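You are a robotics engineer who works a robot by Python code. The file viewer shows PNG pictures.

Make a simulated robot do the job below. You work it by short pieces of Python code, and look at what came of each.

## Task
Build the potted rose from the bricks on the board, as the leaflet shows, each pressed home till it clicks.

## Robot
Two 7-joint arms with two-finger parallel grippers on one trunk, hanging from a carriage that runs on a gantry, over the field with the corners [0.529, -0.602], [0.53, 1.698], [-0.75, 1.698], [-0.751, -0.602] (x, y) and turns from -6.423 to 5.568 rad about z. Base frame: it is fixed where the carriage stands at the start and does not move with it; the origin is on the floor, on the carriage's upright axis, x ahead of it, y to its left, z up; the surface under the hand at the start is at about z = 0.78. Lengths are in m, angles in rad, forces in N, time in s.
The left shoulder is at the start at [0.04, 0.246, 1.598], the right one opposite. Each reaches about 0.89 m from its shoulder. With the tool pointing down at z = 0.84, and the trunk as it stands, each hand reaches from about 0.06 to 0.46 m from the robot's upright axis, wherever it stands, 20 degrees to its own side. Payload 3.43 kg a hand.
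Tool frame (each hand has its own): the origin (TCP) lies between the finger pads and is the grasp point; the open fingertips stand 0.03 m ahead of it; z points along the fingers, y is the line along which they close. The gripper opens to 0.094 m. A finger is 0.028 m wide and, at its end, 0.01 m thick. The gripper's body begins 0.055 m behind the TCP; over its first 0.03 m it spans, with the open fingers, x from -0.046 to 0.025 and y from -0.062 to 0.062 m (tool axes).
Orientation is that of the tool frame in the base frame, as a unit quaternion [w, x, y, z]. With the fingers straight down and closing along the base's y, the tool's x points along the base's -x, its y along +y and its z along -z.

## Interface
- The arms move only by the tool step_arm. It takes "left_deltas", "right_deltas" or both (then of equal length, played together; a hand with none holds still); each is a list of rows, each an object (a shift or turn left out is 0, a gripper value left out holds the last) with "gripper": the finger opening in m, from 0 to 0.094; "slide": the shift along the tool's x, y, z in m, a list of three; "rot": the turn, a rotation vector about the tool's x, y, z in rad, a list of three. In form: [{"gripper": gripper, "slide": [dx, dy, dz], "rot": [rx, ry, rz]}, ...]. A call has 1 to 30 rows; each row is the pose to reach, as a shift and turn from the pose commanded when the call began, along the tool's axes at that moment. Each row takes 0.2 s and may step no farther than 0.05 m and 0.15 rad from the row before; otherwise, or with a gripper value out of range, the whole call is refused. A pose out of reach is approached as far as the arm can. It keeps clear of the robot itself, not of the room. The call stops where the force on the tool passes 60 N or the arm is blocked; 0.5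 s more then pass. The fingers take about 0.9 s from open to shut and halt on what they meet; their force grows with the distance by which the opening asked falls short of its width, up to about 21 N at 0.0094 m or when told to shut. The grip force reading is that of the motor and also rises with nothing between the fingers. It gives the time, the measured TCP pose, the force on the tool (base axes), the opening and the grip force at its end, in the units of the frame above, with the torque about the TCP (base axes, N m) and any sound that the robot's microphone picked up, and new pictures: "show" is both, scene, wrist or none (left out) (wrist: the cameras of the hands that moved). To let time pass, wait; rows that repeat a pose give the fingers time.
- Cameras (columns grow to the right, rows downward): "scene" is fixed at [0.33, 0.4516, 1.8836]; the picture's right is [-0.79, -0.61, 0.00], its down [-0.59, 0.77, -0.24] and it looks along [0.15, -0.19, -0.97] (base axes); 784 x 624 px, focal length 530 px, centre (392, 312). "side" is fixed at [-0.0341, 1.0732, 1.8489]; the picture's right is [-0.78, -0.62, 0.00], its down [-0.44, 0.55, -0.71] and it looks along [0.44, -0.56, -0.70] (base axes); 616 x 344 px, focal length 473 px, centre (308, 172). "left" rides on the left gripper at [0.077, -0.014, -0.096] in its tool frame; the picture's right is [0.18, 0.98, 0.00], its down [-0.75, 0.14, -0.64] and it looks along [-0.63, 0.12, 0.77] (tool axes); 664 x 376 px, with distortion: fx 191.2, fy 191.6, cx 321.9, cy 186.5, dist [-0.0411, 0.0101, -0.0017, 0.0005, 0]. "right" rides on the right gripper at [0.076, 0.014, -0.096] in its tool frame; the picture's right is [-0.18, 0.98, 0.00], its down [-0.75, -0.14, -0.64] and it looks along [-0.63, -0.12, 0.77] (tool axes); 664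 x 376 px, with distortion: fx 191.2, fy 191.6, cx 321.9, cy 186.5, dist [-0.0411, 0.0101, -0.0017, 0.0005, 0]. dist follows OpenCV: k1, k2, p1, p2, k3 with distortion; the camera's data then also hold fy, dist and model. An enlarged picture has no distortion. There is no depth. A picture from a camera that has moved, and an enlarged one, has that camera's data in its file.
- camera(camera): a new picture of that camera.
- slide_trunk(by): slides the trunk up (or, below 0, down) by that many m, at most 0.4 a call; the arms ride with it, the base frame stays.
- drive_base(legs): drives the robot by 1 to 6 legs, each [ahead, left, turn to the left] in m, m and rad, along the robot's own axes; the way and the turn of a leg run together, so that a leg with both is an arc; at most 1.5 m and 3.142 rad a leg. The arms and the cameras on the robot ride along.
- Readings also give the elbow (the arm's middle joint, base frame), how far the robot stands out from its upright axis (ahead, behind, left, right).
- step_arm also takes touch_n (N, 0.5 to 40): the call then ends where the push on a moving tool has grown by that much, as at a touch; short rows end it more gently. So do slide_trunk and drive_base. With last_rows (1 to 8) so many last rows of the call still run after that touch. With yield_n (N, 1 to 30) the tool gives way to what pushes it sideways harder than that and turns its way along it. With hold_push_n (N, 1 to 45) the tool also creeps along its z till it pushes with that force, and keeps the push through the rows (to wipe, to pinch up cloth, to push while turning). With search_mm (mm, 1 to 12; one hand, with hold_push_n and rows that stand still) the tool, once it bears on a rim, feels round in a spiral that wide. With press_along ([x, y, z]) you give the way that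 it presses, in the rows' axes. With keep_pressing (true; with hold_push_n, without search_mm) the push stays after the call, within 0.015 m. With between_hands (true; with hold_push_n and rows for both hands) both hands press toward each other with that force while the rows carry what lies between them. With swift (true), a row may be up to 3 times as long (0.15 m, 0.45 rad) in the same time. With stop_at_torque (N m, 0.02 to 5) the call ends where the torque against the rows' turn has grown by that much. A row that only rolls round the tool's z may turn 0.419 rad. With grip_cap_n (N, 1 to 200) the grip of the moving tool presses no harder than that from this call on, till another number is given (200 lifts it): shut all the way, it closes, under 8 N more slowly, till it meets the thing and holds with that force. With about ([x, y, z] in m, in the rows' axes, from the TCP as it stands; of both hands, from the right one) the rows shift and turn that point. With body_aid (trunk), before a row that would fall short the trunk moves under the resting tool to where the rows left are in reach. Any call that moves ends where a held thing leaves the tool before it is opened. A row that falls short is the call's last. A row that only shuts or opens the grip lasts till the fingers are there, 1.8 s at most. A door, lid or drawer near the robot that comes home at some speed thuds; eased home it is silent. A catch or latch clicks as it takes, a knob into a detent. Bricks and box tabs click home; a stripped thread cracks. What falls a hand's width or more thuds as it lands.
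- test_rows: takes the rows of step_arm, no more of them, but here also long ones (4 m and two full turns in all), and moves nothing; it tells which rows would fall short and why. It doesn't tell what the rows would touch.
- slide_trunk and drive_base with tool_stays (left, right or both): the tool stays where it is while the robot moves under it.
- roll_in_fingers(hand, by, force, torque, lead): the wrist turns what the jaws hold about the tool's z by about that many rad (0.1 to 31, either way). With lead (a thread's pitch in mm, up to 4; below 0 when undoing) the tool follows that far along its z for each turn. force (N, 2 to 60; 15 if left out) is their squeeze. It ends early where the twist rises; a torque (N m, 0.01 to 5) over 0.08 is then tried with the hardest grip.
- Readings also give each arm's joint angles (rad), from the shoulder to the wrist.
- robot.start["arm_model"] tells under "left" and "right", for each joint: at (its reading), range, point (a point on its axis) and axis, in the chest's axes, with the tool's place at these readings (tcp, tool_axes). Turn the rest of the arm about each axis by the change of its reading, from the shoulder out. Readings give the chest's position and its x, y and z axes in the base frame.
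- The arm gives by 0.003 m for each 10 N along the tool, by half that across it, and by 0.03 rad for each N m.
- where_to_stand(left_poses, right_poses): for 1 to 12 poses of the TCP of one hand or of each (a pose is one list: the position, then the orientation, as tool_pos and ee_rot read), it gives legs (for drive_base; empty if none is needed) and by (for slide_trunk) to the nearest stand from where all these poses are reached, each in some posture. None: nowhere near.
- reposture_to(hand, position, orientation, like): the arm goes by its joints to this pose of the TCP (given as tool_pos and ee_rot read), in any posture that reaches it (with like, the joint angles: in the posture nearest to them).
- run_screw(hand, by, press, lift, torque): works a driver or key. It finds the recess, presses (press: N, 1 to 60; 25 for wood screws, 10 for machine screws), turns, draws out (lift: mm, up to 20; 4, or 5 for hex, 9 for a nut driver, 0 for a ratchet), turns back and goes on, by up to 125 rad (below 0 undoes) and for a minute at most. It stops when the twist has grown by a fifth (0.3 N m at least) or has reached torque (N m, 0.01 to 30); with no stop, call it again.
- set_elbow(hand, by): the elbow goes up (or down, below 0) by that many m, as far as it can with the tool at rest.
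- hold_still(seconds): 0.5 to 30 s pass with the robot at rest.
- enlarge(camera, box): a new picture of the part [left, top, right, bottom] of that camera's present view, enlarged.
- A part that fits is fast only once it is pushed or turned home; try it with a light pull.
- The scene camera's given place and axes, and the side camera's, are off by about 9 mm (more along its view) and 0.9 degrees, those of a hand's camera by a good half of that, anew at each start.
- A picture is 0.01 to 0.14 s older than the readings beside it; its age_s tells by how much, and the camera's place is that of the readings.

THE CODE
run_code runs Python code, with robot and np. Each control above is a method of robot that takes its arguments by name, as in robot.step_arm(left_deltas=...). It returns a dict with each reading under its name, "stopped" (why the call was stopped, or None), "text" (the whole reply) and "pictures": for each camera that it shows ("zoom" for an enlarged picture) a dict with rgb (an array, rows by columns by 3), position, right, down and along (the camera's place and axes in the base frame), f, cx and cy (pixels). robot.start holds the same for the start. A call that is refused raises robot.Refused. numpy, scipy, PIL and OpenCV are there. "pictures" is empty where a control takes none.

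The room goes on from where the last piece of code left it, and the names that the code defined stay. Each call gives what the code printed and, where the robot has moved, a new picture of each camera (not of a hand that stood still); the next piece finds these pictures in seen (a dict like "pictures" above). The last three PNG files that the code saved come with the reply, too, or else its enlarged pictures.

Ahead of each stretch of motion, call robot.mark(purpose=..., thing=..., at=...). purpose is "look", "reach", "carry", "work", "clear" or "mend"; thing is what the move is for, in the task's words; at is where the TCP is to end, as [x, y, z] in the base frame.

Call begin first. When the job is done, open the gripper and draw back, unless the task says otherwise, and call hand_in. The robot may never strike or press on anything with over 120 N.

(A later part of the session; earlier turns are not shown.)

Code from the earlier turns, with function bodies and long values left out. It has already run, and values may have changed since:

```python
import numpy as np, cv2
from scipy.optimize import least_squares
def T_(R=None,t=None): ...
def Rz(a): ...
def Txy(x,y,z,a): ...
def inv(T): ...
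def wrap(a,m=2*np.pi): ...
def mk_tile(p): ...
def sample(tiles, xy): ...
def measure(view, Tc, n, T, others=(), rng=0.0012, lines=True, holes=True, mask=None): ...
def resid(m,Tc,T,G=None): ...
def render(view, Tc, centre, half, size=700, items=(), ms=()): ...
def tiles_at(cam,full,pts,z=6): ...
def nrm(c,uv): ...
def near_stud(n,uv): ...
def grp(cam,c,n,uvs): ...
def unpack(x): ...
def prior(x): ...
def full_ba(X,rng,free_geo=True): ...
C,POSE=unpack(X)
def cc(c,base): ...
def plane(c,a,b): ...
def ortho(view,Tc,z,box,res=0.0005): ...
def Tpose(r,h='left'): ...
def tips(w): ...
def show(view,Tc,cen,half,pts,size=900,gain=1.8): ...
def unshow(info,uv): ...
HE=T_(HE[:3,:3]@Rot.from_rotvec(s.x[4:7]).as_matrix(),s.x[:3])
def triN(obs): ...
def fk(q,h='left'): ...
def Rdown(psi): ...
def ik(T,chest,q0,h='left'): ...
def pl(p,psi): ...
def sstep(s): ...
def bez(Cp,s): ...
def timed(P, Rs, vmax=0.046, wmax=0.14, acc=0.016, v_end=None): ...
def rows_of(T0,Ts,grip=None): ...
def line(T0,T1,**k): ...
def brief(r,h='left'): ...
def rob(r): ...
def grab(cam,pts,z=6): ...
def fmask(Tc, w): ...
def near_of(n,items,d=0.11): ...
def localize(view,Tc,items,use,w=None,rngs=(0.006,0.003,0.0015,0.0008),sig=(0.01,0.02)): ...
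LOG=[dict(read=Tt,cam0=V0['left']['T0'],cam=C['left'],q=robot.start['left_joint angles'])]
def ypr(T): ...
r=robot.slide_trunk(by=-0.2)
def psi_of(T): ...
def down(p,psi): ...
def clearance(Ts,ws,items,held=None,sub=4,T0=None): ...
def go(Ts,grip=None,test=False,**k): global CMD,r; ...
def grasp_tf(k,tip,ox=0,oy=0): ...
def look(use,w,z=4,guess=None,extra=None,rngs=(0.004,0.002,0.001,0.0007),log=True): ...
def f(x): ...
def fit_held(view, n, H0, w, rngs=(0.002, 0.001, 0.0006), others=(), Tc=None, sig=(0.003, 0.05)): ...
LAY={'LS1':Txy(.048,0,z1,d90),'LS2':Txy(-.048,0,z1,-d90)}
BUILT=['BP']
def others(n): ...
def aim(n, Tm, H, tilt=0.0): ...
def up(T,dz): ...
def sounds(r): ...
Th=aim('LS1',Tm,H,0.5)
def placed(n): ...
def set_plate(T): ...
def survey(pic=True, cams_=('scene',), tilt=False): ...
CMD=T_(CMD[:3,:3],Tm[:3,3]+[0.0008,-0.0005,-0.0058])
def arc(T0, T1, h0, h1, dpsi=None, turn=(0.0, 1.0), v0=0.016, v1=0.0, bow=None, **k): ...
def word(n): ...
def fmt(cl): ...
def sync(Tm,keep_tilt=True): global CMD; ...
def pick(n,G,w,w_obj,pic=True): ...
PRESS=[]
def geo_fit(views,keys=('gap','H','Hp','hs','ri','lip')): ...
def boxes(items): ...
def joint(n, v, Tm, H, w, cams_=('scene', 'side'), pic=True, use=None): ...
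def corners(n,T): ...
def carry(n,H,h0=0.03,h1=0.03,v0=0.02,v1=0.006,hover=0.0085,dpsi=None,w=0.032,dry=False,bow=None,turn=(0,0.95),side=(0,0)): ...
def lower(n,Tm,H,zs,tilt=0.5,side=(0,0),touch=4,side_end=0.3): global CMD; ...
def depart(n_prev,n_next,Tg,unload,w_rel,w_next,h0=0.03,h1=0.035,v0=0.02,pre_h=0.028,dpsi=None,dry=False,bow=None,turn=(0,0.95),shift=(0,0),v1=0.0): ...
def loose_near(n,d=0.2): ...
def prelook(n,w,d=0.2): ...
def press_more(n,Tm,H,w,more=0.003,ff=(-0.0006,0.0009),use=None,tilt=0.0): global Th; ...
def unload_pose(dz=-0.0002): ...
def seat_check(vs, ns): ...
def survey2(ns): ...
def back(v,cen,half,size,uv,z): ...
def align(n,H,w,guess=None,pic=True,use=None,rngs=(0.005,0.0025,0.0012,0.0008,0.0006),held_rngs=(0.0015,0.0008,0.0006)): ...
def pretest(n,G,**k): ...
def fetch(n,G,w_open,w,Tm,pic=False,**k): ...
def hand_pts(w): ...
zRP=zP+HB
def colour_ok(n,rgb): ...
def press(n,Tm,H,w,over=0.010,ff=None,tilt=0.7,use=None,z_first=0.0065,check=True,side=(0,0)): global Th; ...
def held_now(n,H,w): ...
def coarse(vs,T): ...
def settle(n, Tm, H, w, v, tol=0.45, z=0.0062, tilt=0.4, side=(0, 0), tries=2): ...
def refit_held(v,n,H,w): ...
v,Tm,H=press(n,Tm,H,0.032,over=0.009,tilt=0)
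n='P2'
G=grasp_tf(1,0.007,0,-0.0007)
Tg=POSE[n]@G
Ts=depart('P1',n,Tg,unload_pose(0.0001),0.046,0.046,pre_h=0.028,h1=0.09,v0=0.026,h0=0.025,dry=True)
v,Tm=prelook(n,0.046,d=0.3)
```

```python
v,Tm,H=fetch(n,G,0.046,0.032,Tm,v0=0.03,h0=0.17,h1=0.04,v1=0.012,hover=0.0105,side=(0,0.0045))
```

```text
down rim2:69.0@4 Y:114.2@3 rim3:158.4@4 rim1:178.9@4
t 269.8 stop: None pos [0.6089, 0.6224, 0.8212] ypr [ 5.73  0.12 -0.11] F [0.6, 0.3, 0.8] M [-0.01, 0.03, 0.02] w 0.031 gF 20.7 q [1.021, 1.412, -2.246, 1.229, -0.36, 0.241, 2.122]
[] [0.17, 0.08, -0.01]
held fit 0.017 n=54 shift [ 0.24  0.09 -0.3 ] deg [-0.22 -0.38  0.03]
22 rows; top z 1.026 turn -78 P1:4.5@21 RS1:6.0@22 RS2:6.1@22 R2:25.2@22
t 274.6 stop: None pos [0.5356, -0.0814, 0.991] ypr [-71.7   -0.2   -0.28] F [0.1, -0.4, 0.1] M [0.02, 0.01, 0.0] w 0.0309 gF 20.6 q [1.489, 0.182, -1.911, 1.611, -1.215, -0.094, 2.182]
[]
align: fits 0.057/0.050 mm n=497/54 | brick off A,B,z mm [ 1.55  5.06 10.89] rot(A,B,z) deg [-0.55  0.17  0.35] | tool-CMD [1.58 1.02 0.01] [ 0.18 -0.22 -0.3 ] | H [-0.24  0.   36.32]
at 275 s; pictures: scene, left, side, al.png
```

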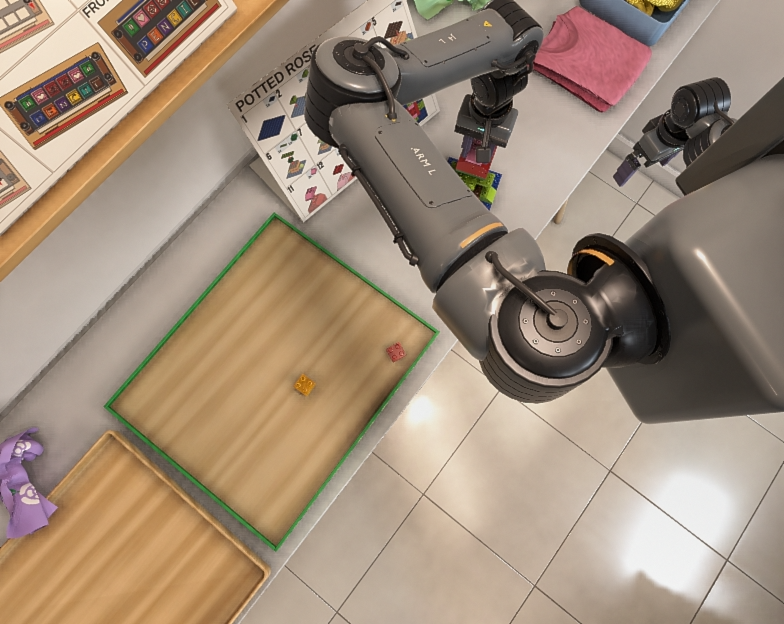

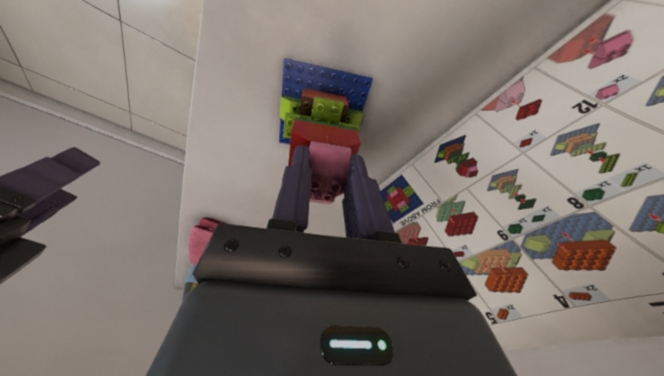

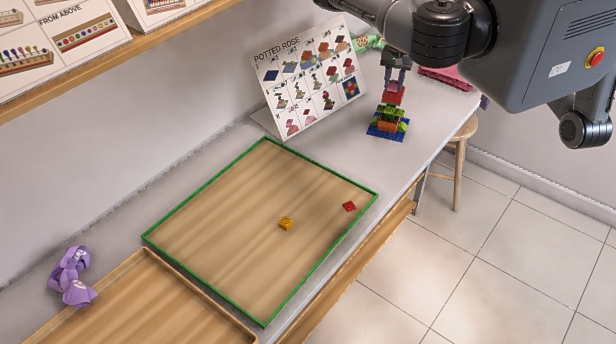

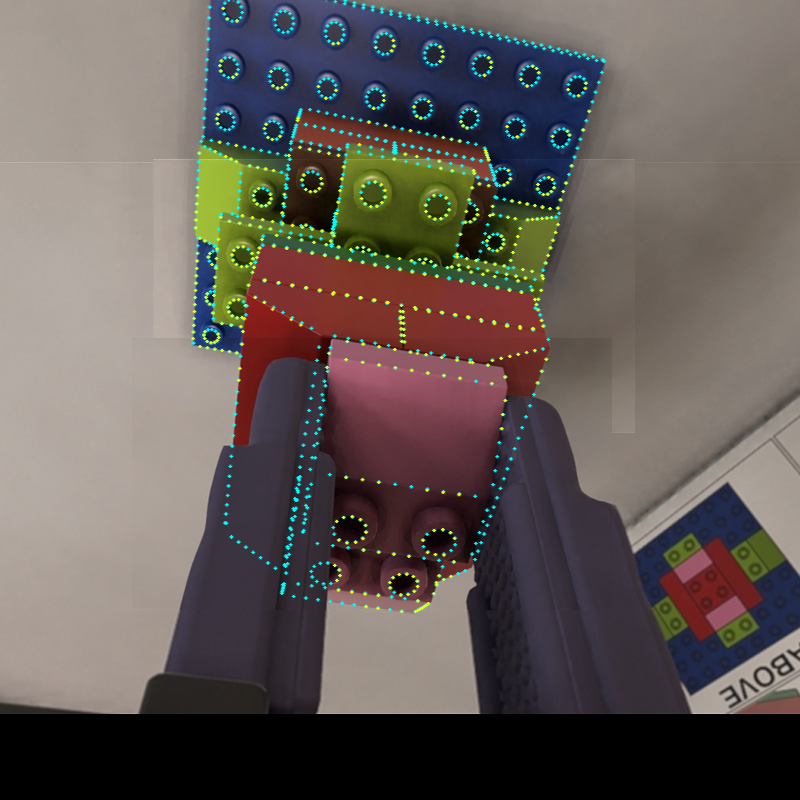

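```python
v,Tm,H=settle(n,Tm,H,0.032,v,tilt=0,side=(0,0.0015),tol=0.5)
assert np.hypot(*v['off'][:2])<0.9
v,Tm,H=press(n,Tm,H,0.032,over=0.009,tilt=0,ff=np.array([-0.21,0.31])*0.009)
```

```text
t 275.3 stop: None pos [0.5348, -0.0865, 0.9874] ypr [-72.27  -0.3   -0.21] F [0.5, -0.3, 0.8] M [-0.02, -0.05, 0.02] w 0.0309 gF 20.9 q [1.478, 0.164, -1.916, 1.583, -1.208, -0.094, 2.162]
[]
align: fits 0.059/0.029 mm n=436/53 | brick off A,B,z mm [-0.45  0.38  6.11] rot(A,B,z) deg [-0.59  0.85 -0.59] | tool-CMD [ 1.35  1.18 -0.25] [ 0.04 -0.26 -0.3 ] | H [-0.07 -0.28 36.16]
t 277.2 stop: None pos [0.5347, -0.0866, 0.9822] ypr [-71.86  -0.23  -0.12] F [-0.7, 1.7, 26.0] M [0.11, 0.06, -0.04] w 0.0309 gF 20.8 q [1.477, 0.161, -1.936, 1.581, -1.187, -0.096, 2.173]
['heard: click'] mean F [-0.97, 1.37, 24.71]
align: fits 0.060/0.057 mm n=497/51 | brick off A,B,z mm [ 0.05 -0.01  0.11] rot(A,B,z) deg [-0.36  0.05  0.22] | tool-CMD [ 2.8  -1.45  9.32] [-0.22 -0.21 -0.27] | H [-0.4   0.12 36.62]
at 277 s; pictures: scene, left, side, al.png
```

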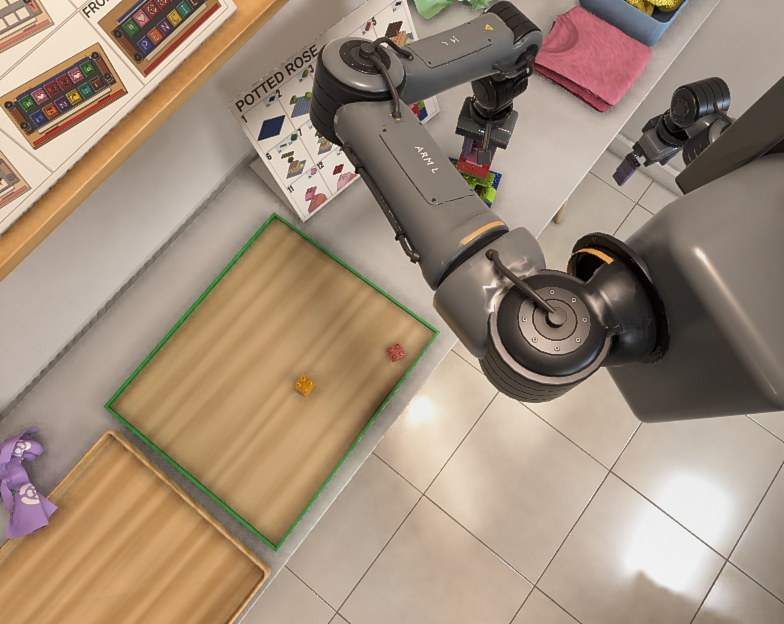

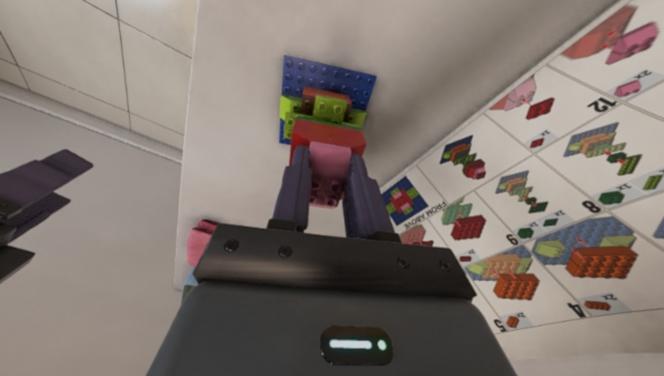

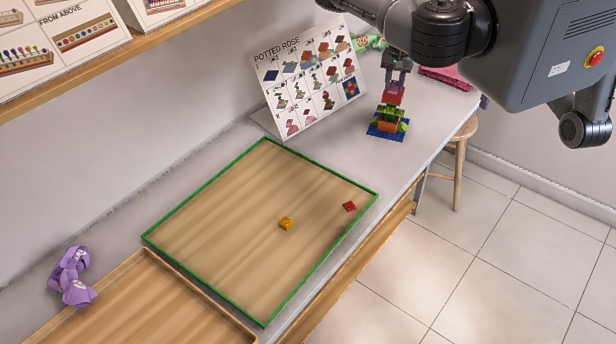

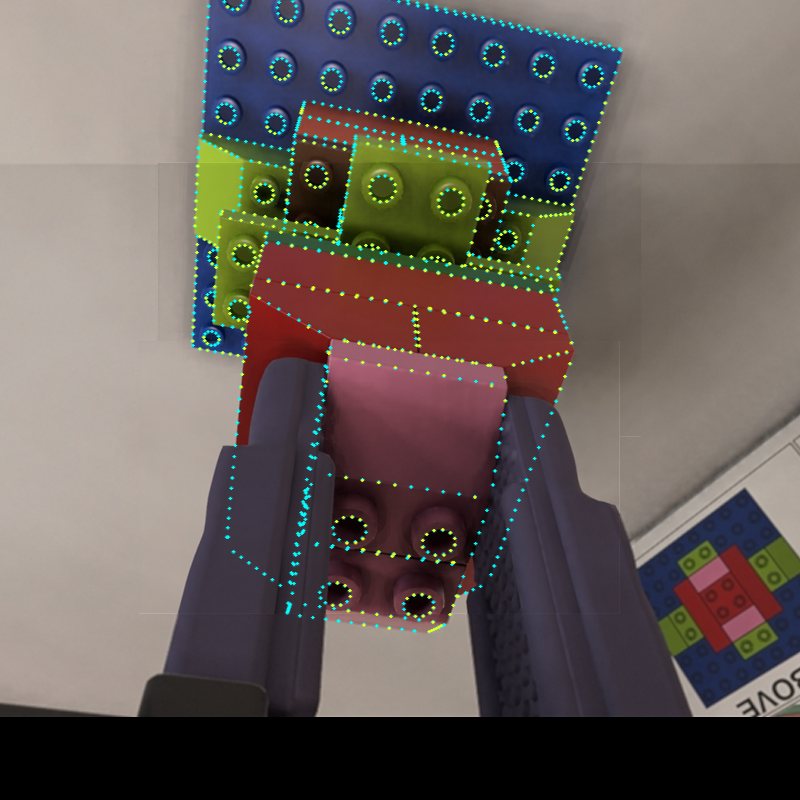

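```python
placed('P2'); n='RP'; G=grasp_tf(1,0.0024); Tg=POSE[n]@G
for a in range(4):
    L=Txy(0,0,zRP,a*np.pi/2); print(a,np.degrees(psi_of(POSE['BP']@L@G)))
    if abs(wrap(psi_of(POSE['BP']@L@G)-np.radians(-72)))<0.2: LAY[n]=L
Tp=POSE['BP']@LAY[n]@G
print(np.degrees(psi_of(Tg)),np.degrees(psi_of(Tp)),Tg[:3,3],Tp[:3,3])
Ts=depart('P2',n,Tg,unload_pose(0.0001),0.046,0.046,pre_h=0.028,h1=0.09,v0=0.026,h0=0.025,dry=True)
Ts2=arc(Tg,up(Tp,0.0105),0.19,0.04,v0=0.03,v1=0.01,turn=(0,0.95))
seq=Ts[2::3]+[up(Tg,0.028),Tg]+Ts2[1::2]+[up(Tp,0.0105),up(Tp,-0.009)]
print(len(seq),robot.test_rows(left_deltas=rows_of(CMD,seq))['text'])
print([(p['n'],p['F'],p['click']) for p in PRESS])
```

```text
0 108.03887551773705
1 -161.9611244822629
2 -71.96112448226297
3 18.0388755177371
-112.49464872943989 -71.96112448226297 [0.43459401 0.294265   0.82099542] [ 0.53956746 -0.09821641  0.99869139]
13 rows; top z 1.016 turn -41 P2:5.8@1 P1:6.2@1 RS2:8.4@1 RS1:8.4@1 | at grasp rim3:4.7@1 rim0:52.5@1 rim1:334.6@1 rim2:339.6@1
every row is in reach
15 every row is in reach
[('LS2', [-2.28, 4.13, 19.33], True), ('O1', [-3.33, 3.93, 18.32], True), ('O2', [-2.34, 2.66, 16.64], True), ('O3', [0.11, 1.85, 16.15], False), ('O3', [-0.47, 0.77, 19.91], True), ('O4', [-0.85, 1.5, 24.1], True), ('BR1', [-1.59, 3.39, 23.61], True), ('BR2', [-0.55, 2.04, 24.44], True), ('G3', [0.37, 0.19, 21.64], True), ('L2', [1.39, -1.65, 20.32], True), ('G2', [-0.13, 0.73, 21.65], True), ('L1', [0.7, -0.2, 17.77], True), ('G1', [-0.97, 2.2, 31.58], False), ('G1', [0.05, -0.32, 21.37], True), ('G44', [0.4, -0.8, 21.83], True), ('R1', [1.02, -1.01, 19.77], True), ('R2', [-0.4, 0.65, 22.76], True), ('RS1', [-0.51, -0.76, 22.79], True), ('RS2', [-0.02, -0.57, 20.18], True), ('P1', [0.49, -0.63, 20.19], True), ('P2', [-0.97,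 1.37, 24.71], True)]
at 277 s; pictures: scene, side
```

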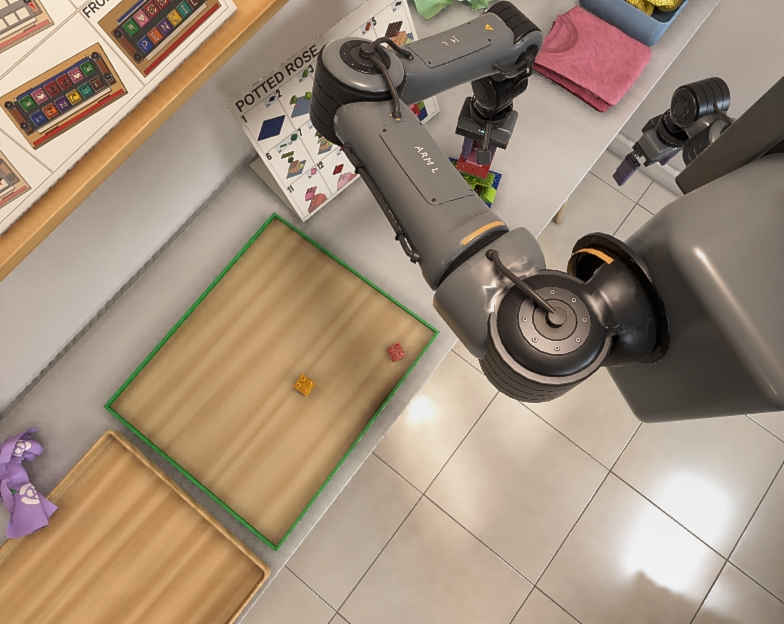

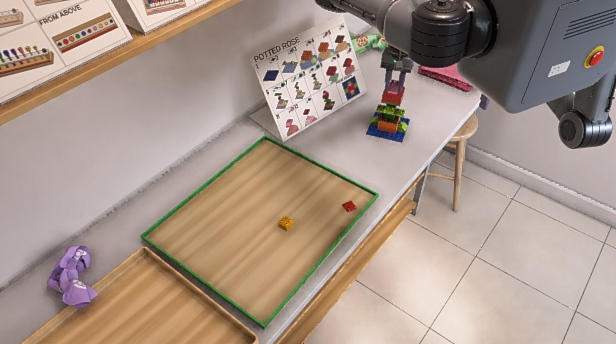

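```python
depart('P2',n,Tg,unload_pose(0.0001),0.044,0.044,pre_h=0.028,h1=0.09,v0=0.026,h0=0.025)
survey2(['P2'])
v,Tm=prelook(n,0.044,d=0.3)
```

```text
13 rows; top z 1.016 turn -41 P2:4.8@1 P1:5.2@1 RS1:8.4@1 RS2:8.4@1 | at grasp rim3:5.1@1 rim0:52.9@1 rim1:334.6@1 rim2:339.6@1
t 278.3 stop: None pos [0.5351, -0.0868, 0.9803] ypr [-71.86  -0.13  -0.19] F [0.0, -0.3, -0.5] M [0.01, 0.0, -0.03] w 0.0435 gF 0.2 q [1.477, 0.159, -1.934, 1.576, -1.187, -0.094, 2.168]
[]
t 281.3 stop: None pos [0.4357, 0.292, 0.8469] ypr [-112.43    0.13   -0.19] F [-0.2, -0.3, -0.5] M [0.0, -0.03, -0.03] w 0.0435 gF 0.1 q [0.991, 1.166, -2.154, 2.11, -0.581, -0.689, 0.681]
[] elbow [0.5167, 0.5146, 1.2976]
survey: fit 0.094 n=1032; plate moved mm [-0.    0.09] deg 0.04 now [ 0.5396 -0.0981] 18.08
  seat P2 [('scene', 83), ('side', 76)] [ 0.03 -0.04  0.03] [ 0.21  0.51 -0.1 ]
look: med 0.064 mm, 1 bricks tool [0.4369 0.2968 0.8491] [-112.73    0.52   -1.14] minus CMD mm [2.33 2.5  0.11] yaw -0.23 minus read [1.2 4.8 2.2]
at 281 s; pictures: scene, left, side, sv.png, t.png
```

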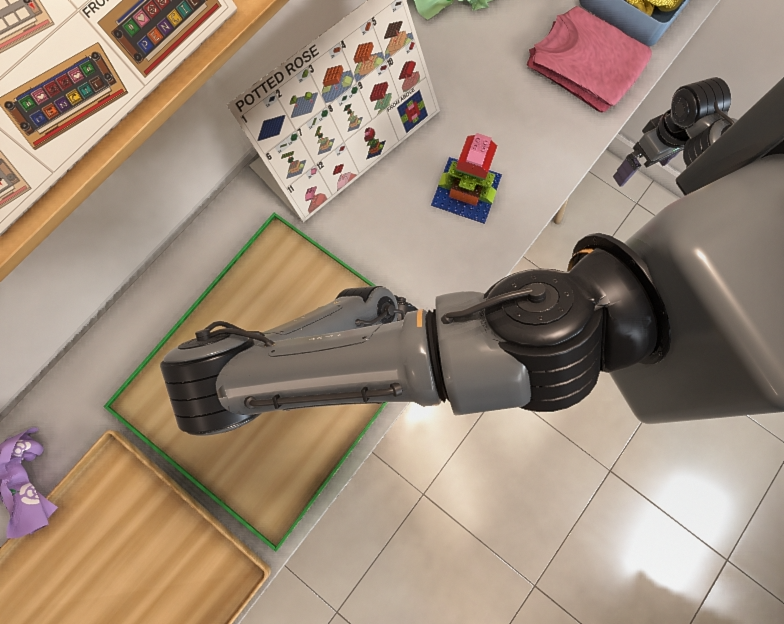

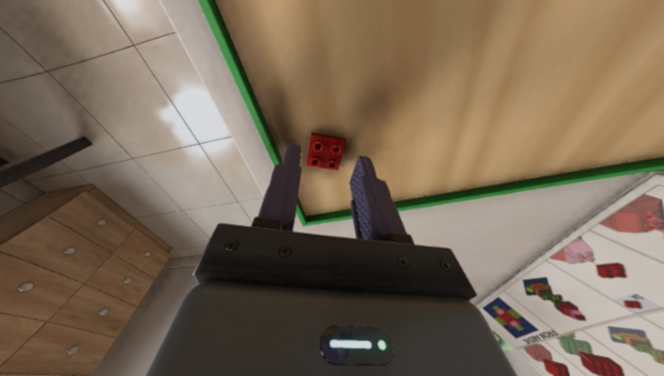

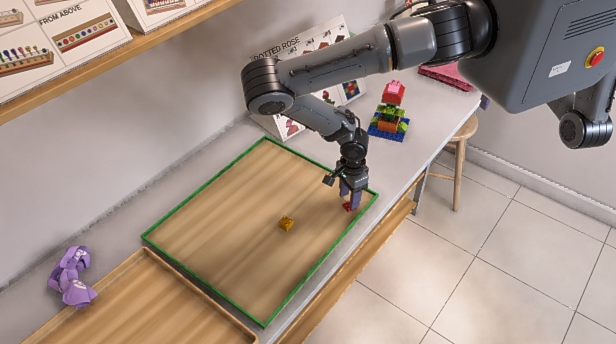

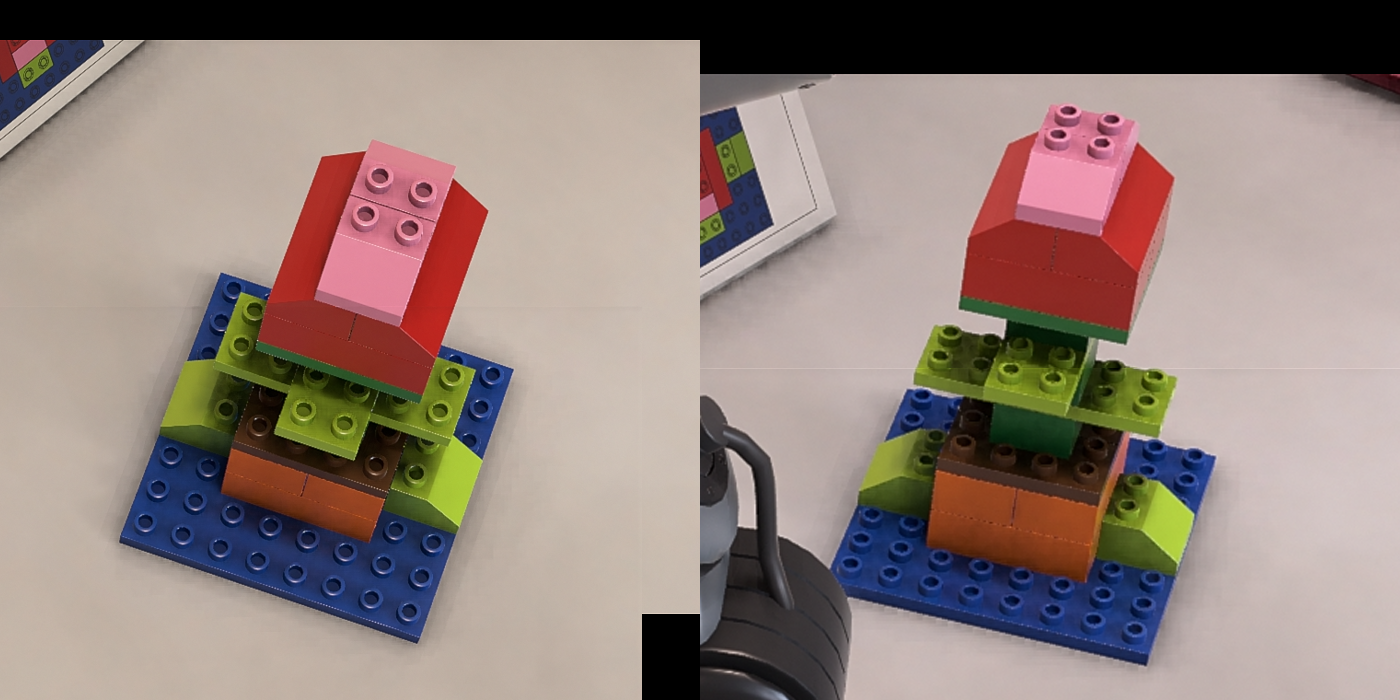

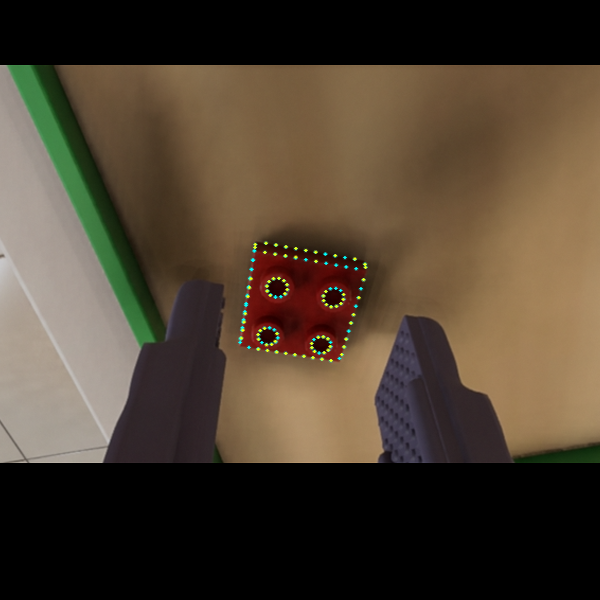

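```python
items=list(POSE.items()); Tc=v['Tc']
mk=fmask(Tc,0.044); m=measure(v,Tc,n,POSE[n],near_of(n,items),rng=0.0008,holes=True,mask=mk)
def Tof(x): return T_(Rz(x[3])@CMD[:3,:3],CMD[:3,3]+x[:3])
s=least_squares(lambda x: rob(resid(m,Tof(x)@HE,POSE[n])),np.r_[Tm[:3,3]-CMD[:3,3],0],x_scale=0.001)
Tm2=Tof(s.x); print((s.x[:3]*1e3).round(2),np.degrees(s.x[3]),'med',np.median(np.abs(resid(m,Tm2@HE,POSE[n])*m['sig']*m['z']))*1e3,len(m['idx']),'minus read',((Tm2[:3,3]-Tpose(r)[:3,3])*1e3).round(2), ypr(CMD))
for L in LOG[-14:]:
    T=L['cam']@inv(HE); print(T[:3,3].round(3),ypr(T).round(1),((T[:3,3]-L['read'][:3,3])*1e3).round(1))
```

```text
[ 1.48  2.89 -0.74] -0.0036203488144037647 med 0.05000455023871547 87 minus read [0.37 5.15 1.35] [-112.49464873    0.            0.        ]
[0.599 0.539 0.844] [-9.2  0.3 -0.2] [-1.3  5.2  3.1]
[0.693 0.656 0.856] [-67.4  -0.1  -0.3] [-1.1  4.9  1.4]
[0.532 0.665 0.845] [-90.5  -0.3  -0.2] [-0.   4.2  1.5]
[0.663 0.56  0.856] [-99.1  -0.1  -0.2] [0.2 4.1 2.1]
[0.42  0.516 0.846] [-87.8  -0.3  -0.1] [-0.2  4.7  2.4]
[0.589 0.438 0.855] [-60.8   0.   -0.3] [-0.5  3.6  2.4]
[0.682 0.285 0.848] [-91.7   0.1  -0.3] [-0.8  5.4  1.8]
[0.591 0.16  0.85 ] [-37.3   0.3  -0.1] [-0.3  4.   2.8]
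[0.579 0.294 0.856] [-39.3   0.1  -0.4] [0.6 4.7 2.4]
[0.425 0.411 0.855] [-1.762e+02 -5.000e-01 -1.000e-01] [0.8 3.9 2.7]
[0.418 0.622 0.854] [178.7  -0.    0. ] [1.5 4.  1.7]
[0.62  0.381 0.854] [-150.8   -0.3    0. ] [-0.7  4.4  1.5]
[0.603 0.625 0.854] [ 6.   0.1 -0.4] [-0.   2.8  2.3]
[0.437 0.297 0.849] [-112.7    0.5   -1.1] [1.2 4.8 2.2]
at 281 s; pictures: none, as the robot has not moved
```

```python
Tm=up(Tm2,0.0003)
v,Tm,H=fetch(n,G,0.044,0.032,Tm,v0=0.03,h0=0.19,h1=0.04,v1=0.01,hover=0.0115)
```

```text
down rim3:5.1@4 rim0:52.9@4 rim1:334.6@4 rim2:339.6@4
t 283.2 stop: None pos [0.4337, 0.2881, 0.8181] ypr [-1.1243e+02 -3.0000e-02 -1.6000e-01] F [0.2, -0.3, -0.6] M [0.0, -0.01, 0.01] w 0.0311 gF 21.0 q [0.935, 1.101, -2.154, 2.026, -0.517, -0.681, 0.66]
[] [-0.37, -0.11, 0.06]
held fit 0.023 n=79 shift [ 1.85  0.08 -0.22] deg [-0.06 -0.28 -0.27]
16 rows; top z 1.040 turn 40 P2:7.1@16 P1:7.1@16 rim3:10.7@1 RS1:26.2@16
t 286.9 stop: None pos [0.539, -0.1056, 1.0071] ypr [-72.18  -0.19   0.14] F [0.0, -0.6, -0.2] M [0.03, 0.01, -0.02] w 0.0311 gF 20.8 q [1.557, 0.106, -1.957, 1.552, -1.183, -0.012, 2.196]
[]
align: fits 0.063/0.049 mm n=308/78 | brick off A,B,z mm [-1.31 -0.75 11.83] rot(A,B,z) deg [-0.36 -0.89  0.47] | tool-CMD [-1.28 -1.05  0.21] [ 0.05 -0.32  0.18] | H [ 1.87  0.21 32.05]
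at 287 s; pictures: scene, left, side, al.png
```

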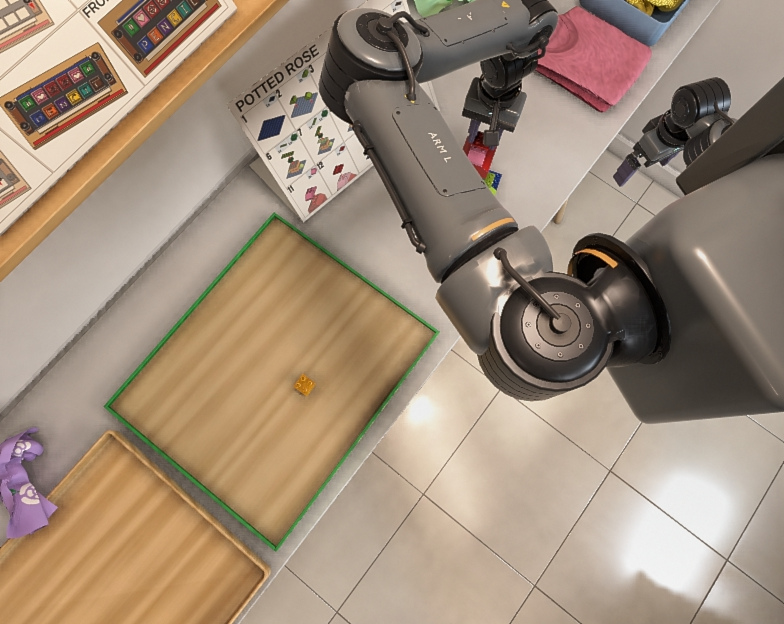

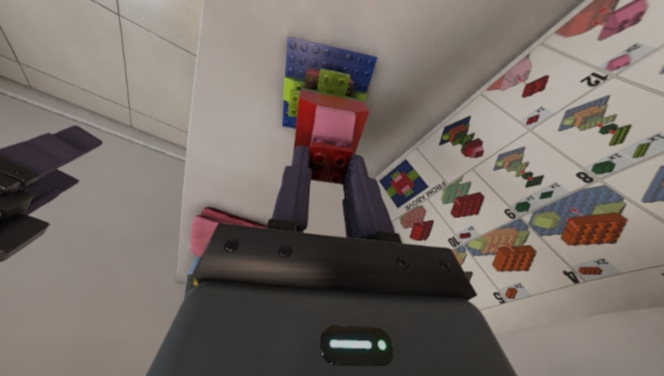

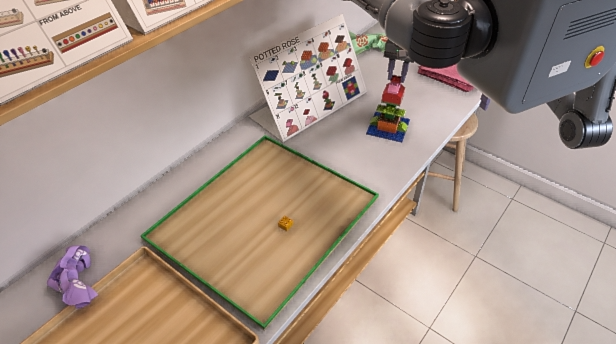

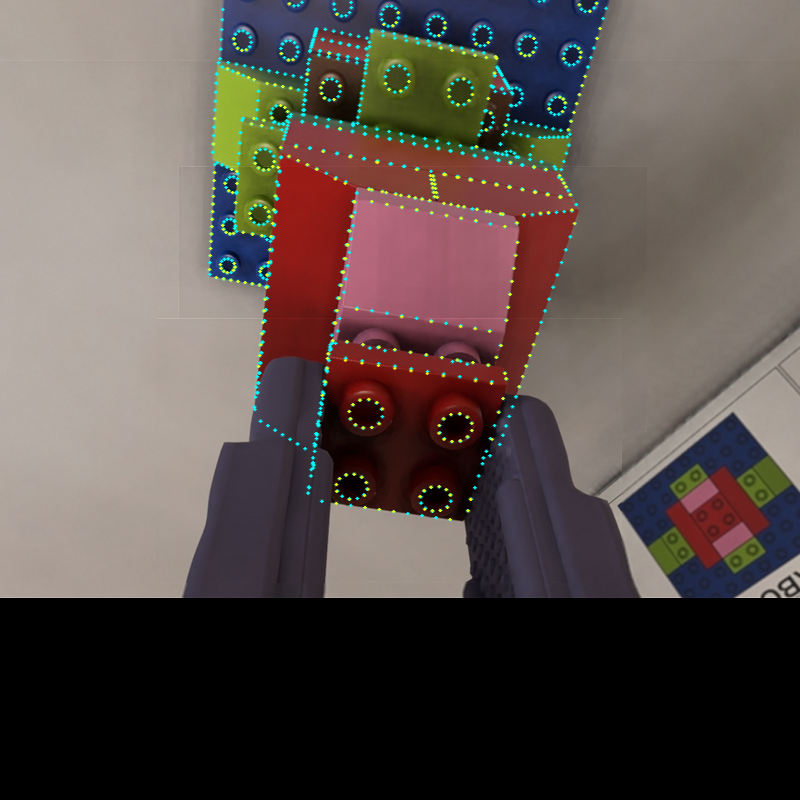

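```python
v,Tm,H=settle(n,Tm,H,0.032,v,tilt=0,z=0.0066)
assert np.hypot(*v['off'][:2])<0.9
v,Tm,H=press(n,Tm,H,0.032,over=0.009,tilt=0)
```

```text
t 287.5 stop: None pos [0.5401, -0.1034, 1.0022] ypr [-72.59   0.23   0.12] F [-0.6, -0.7, -0.7] M [0.03, 0.01, -0.02] w 0.0311 gF 20.8 q [1.55, 0.103, -1.963, 1.539, -1.18, -0.009, 2.178]
[]
align: fits 0.063/0.048 mm n=323/79 | brick off A,B,z mm [-0.04  0.68  6.76] rot(A,B,z) deg [ 0.08 -0.71 -0.08] | tool-CMD [-1.32 -0.71  0.24] [-0.01  0.17  0.03] | H [ 1.94  0.19 31.94]
t 288.0 stop: None pos [0.5413, -0.1051, 1.0026] ypr [-72.59   0.23   0.12] F [0.7, -0.1, 0.0] M [-0.03, -0.01, 0.0] w 0.0311 gF 21.4 q [1.55, 0.101, -1.963, 1.534, -1.18, -0.007, 2.175]
[]
align: fits 0.055/0.053 mm n=323/77 | brick off A,B,z mm [ 0.36 -0.24  6.67] rot(A,B,z) deg [ 0.02 -0.73  0.06] | tool-CMD [-0.9  -0.81  0.27] [-0.07  0.17  0.01] | H [ 1.94  0.18 31.9 ]
t 289.9 stop: None pos [0.5411, -0.106, 0.9954] ypr [-7.25e+01  7.00e-02  9.00e-02] F [-0.5, 0.7, 21.3] M [-0.01, -0.02, 0.05] w 0.031 gF 21.2 q [1.532, 0.101, -1.967, 1.531, -1.171, -0.024, 2.173]
['heard: click'] mean F [-0.09, 0.37, 20.9]
align: fits 0.057/0.100 mm n=349/24 | brick off A,B,z mm [-1.28  5.81  6.91] rot(A,B,z) deg [-2.71  1.64 -2.1 ] | tool-CMD [ 1.12 -3.7   8.77] [ 0.14 -0.13  0.08] | H [ 7.62 -1.21 24.46]
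at 290 s; pictures: scene, left, side, al.png
```

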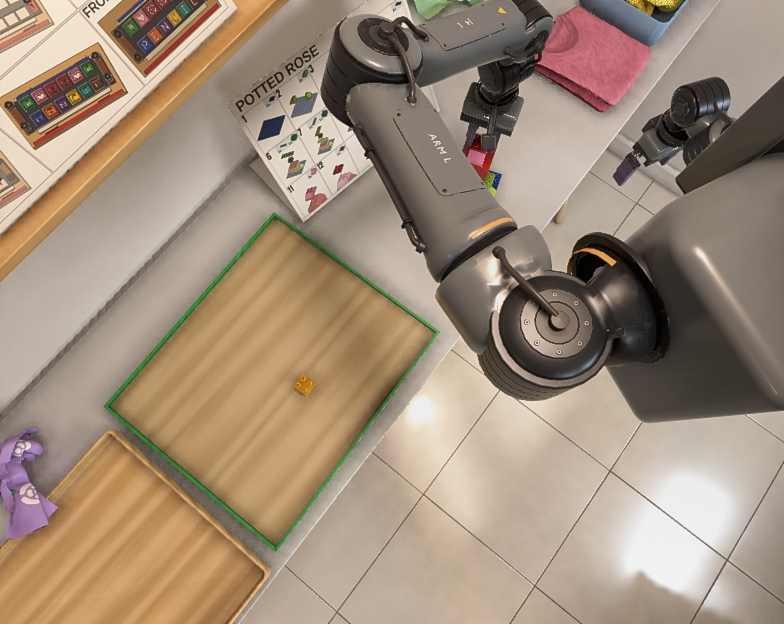

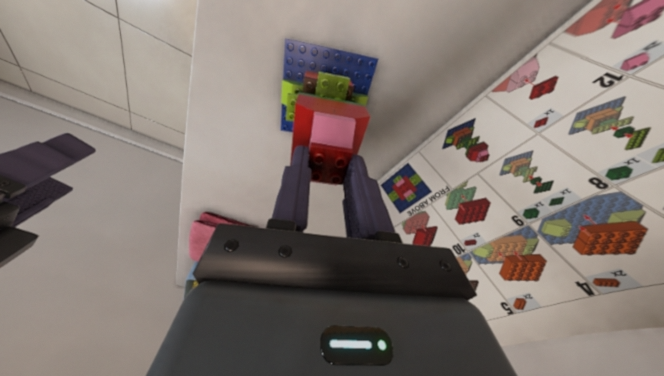

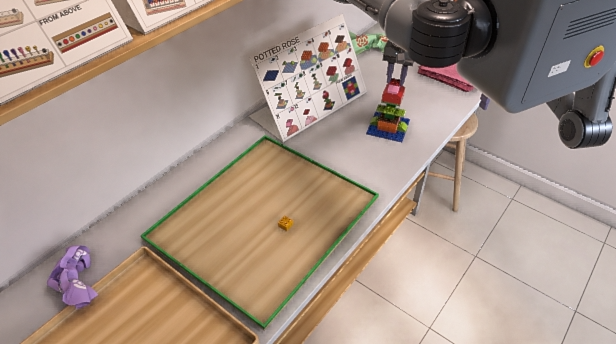

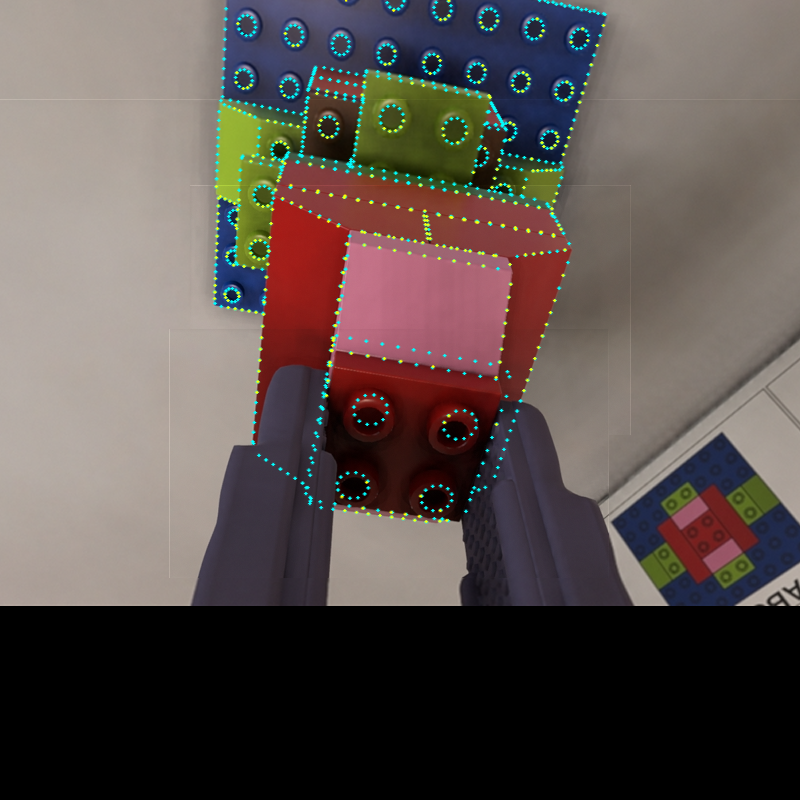

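```python
H0=inv(G).copy(); H0[:3,3]=[0.00194,0.00018,0.0319]
v,Tm,H=align(n,H0,0.032,guess=Tm,rngs=(0.001,0.0008,0.0006),held_rngs=(0.0012,0.0008,0.0006))
print('Th',Th[:3,3],'Tm',Tm[:3,3],'CMD',CMD[:3,3])
```

```text
align: fits 0.059/0.043 mm n=378/71 | brick off A,B,z mm [ 0.08  0.01 -0.02] rot(A,B,z) deg [-0.07 -0.7  -0.21] | tool-CMD [ 1.14 -3.74  8.63] [ 0.13 -0.12  0.08] | H [ 1.88  0.2  31.27]
Th [ 0.54088569 -0.09930914  0.99790881] Tm [ 0.53995272 -0.09989442  0.99754077] CMD [ 0.53881569 -0.09615914  0.98890881]
at 290 s; pictures: al.png
```

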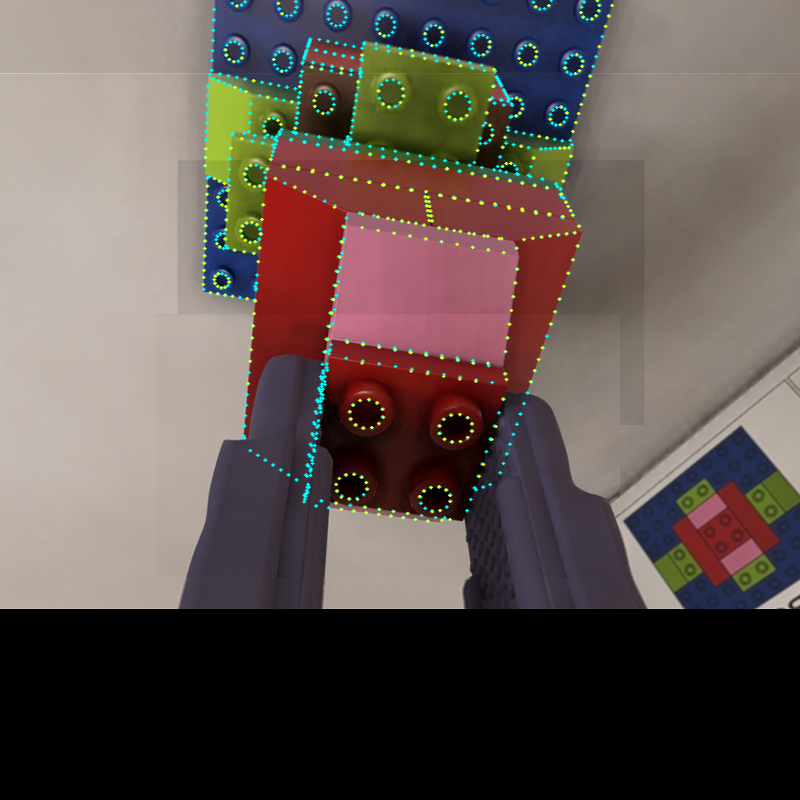

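```python
placed('RP')
U=unload_pose(-0.0001)
Tend=down(np.array([0.47,0.20,1.05]),psi_of(U))
Ts=arc(U,Tend,0.03,0.0,v0=0.022,v1=0.0)
ws=[0.05]+[0.05]+[0.07]*(len(Ts)-2)
print(len(Ts),fmt(clearance(Ts,ws,list(POSE.items()),T0=U)))
t=robot.test_rows(left_deltas=rows_of(CMD,[U]+Ts))['text']; print(t)
assert 'every row is in reach' in t
robot.mark(purpose="clear",thing="the finished potted rose",at=Tend[:3,3].tolist())
go([U,U],grip=[None,0.05]); print(sounds(r))
go(Ts,grip=ws); print(sounds(r))
survey2(['RP'])
```

```text
11 RP:8.0@1 P2:8.2@1 P1:8.4@1 RS1:20.1@1
every row is in reach
t 290.8 stop: None pos [0.5409, -0.1058, 0.9955] ypr [-7.25e+01  7.00e-02  9.00e-02] F [0.9, 1.5, -0.5] M [-0.01, -0.03, 0.0] w 0.05 gF 0.1 q [1.532, 0.103, -1.965, 1.529, -1.171, -0.023, 2.169]
[]
t 293.6 stop: None pos [0.4719, 0.1951, 1.0454] ypr [-7.259e+01 -7.000e-02 -9.000e-02] F [0.5, 0.6, 0.2] M [0.02, -0.01, -0.02] w 0.0702 gF 0.1 q [1.36, 1.028, -1.724, 2.517, -1.459, -0.333, 2.217]
[]
survey: fit 0.103 n=813; plate moved mm [-0.04 -0.11] deg -0.03 now [ 0.5395 -0.0982] 18.06
  seat RP [('scene', 84), ('side', 70)] [-0.09  0.03  0.23] [-0.12  0.92 -0.82]
at 294 s; pictures: scene, left, side, sv.png
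```

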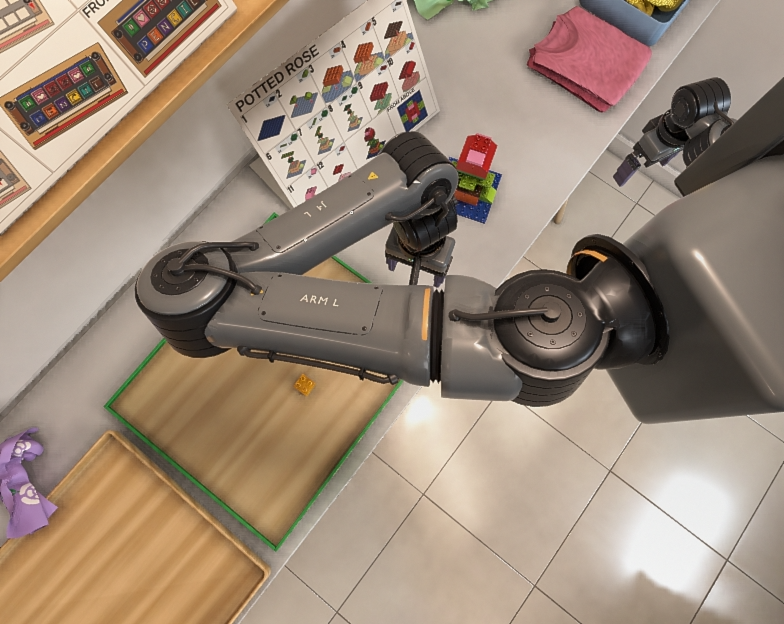

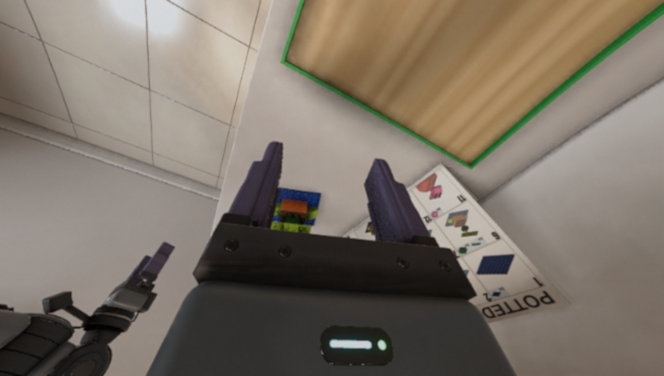

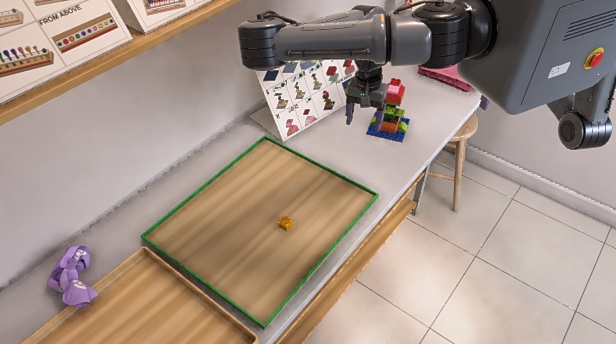

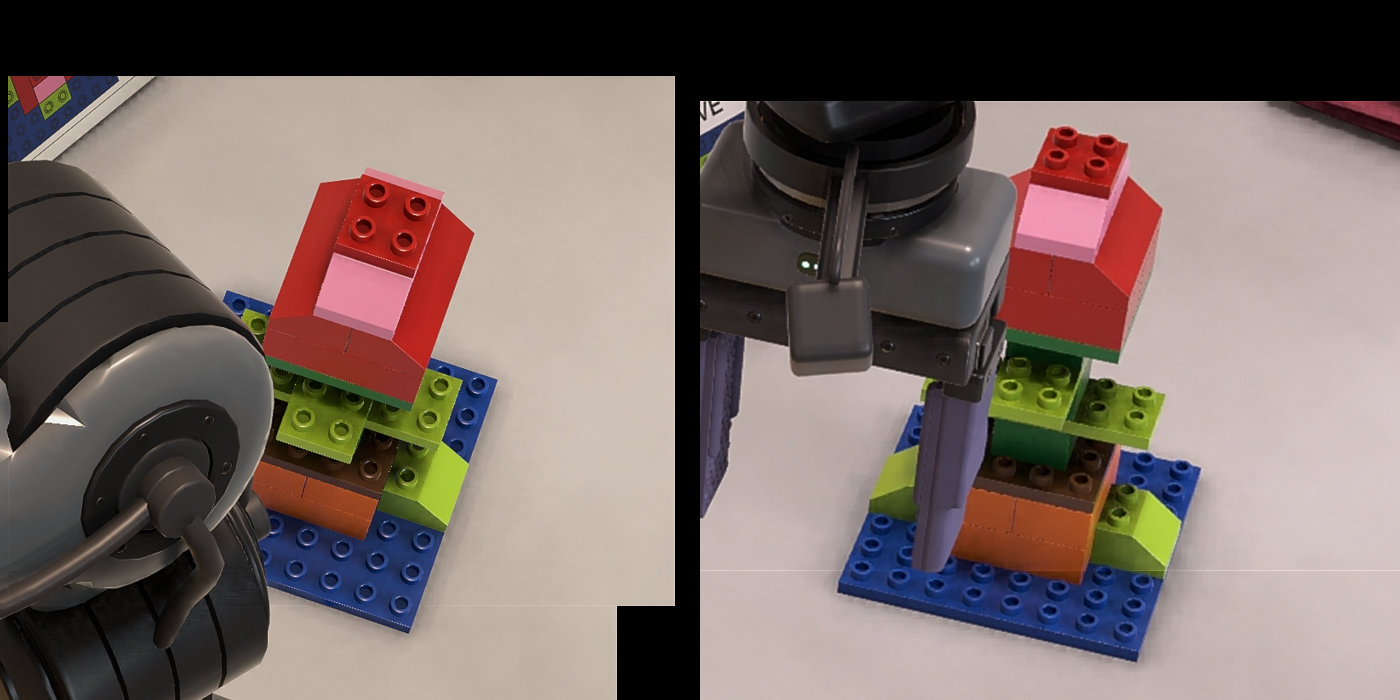

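```python
survey2([m for m in BUILT if m not in ('BP','G1','G2')])
print(len(BUILT),BUILT)
z=robot.enlarge(camera='scene',box=[385,80,515,230])['pictures']['zoom']['rgb']
from PIL import Image
Image.fromarray(z).save('final.png')
```

```text
survey: fit 0.104 n=809; plate moved mm [ 0.   -0.01] deg -0.01 now [ 0.5395 -0.0982] 18.04
  seat LS1 [('side', 28)] [-0.21 -0.06  0.13] [-0.62  1.29 -0.07]
  seat LS2 [('scene', 59), ('side', 59)] [ 0.08 -0.13  0.08] [-0.7  -0.33 -0.17]
  seat O1 [('scene', 38), ('side', 25)] [-0.17  0.    0.31] [-1.27 -0.26  0.14]
  seat O2 [('side', 5)] [-0.43  1.02 -2.16] [-0.47  0.4   0.15]
  seat O3 [('scene', 13), ('side', 11)] [ 0.38  0.65 -1.29] [ 2.6  -0.33  0.01]
  seat O4 [('scene', 32), ('side', 36)] [-0.26  0.7  -1.81] [3.26 0.14 0.06]
  seat BR1 [('side', 3)] [-0.29 -0.3   0.35] [ 0.19 -0.52 -0.4 ]
  seat BR2 [('scene', 54), ('side', 60)] [-0.04 -0.07  0.07] [-0.05 -0.19 -0.02]
  seat G3 [('side', 18)] [-0.32  0.85  0.95] [-0.89  0.91 -0.76]
  seat L2 [('scene', 76), ('side', 70)] [-0.03  0.05  0.19] [-0.1  -0.01  0.02]
  seat L1 [('scene', 65), ('side', 62)] [-0.3   0.05 -0.26] [ 0.21  0.66 -0.29]
  seat G44 [('scene', 19), ('side', 12)] [ 0.09 -0.05 -0.15] [-0.03  0.6  -0.17]
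  seat R1 [('scene', 16), ('side', 4)] [0.1  0.21 0.  ] [-0.12  0.21 -0.03]
  seat R2 [('scene', 46), ('side', 26)] [ 0.28 -0.04 -0.04] [ 0.03 -0.07  0.06]
  seat RS1 [('scene', 58), ('side', 56)] [0.16 0.09 0.09] [ 0.13  0.31 -0.03]
  seat RS2 [('scene', 46), ('side', 15)] [-0.03  0.08  0.18] [ 0.17  1.11 -0.05]
  seat P1 [('scene', 26), ('side', 13)] [-0.02 -0.11 -0.07] [-0.98  1.07 -0.14]
  seat P2 [('scene', 47), ('side', 43)] [ 0.09 -0.2  -0.53] [ 1.52  0.38 -0.57]
  seat RP [('scene', 83), ('side', 65)] [-0.02 -0.02  0.13] [-0.07  0.79 -0.85]
22 ['BP', 'LS1', 'LS2', 'O1', 'O2', 'O3', 'O4', 'BR1', 'BR2', 'G3', 'L2', 'G2', 'L1', 'G1', 'G44', 'R1', 'R2', 'RS1', 'RS2', 'P1', 'P2', 'RP']
at 294 s; pictures: sv.png, final.png
```

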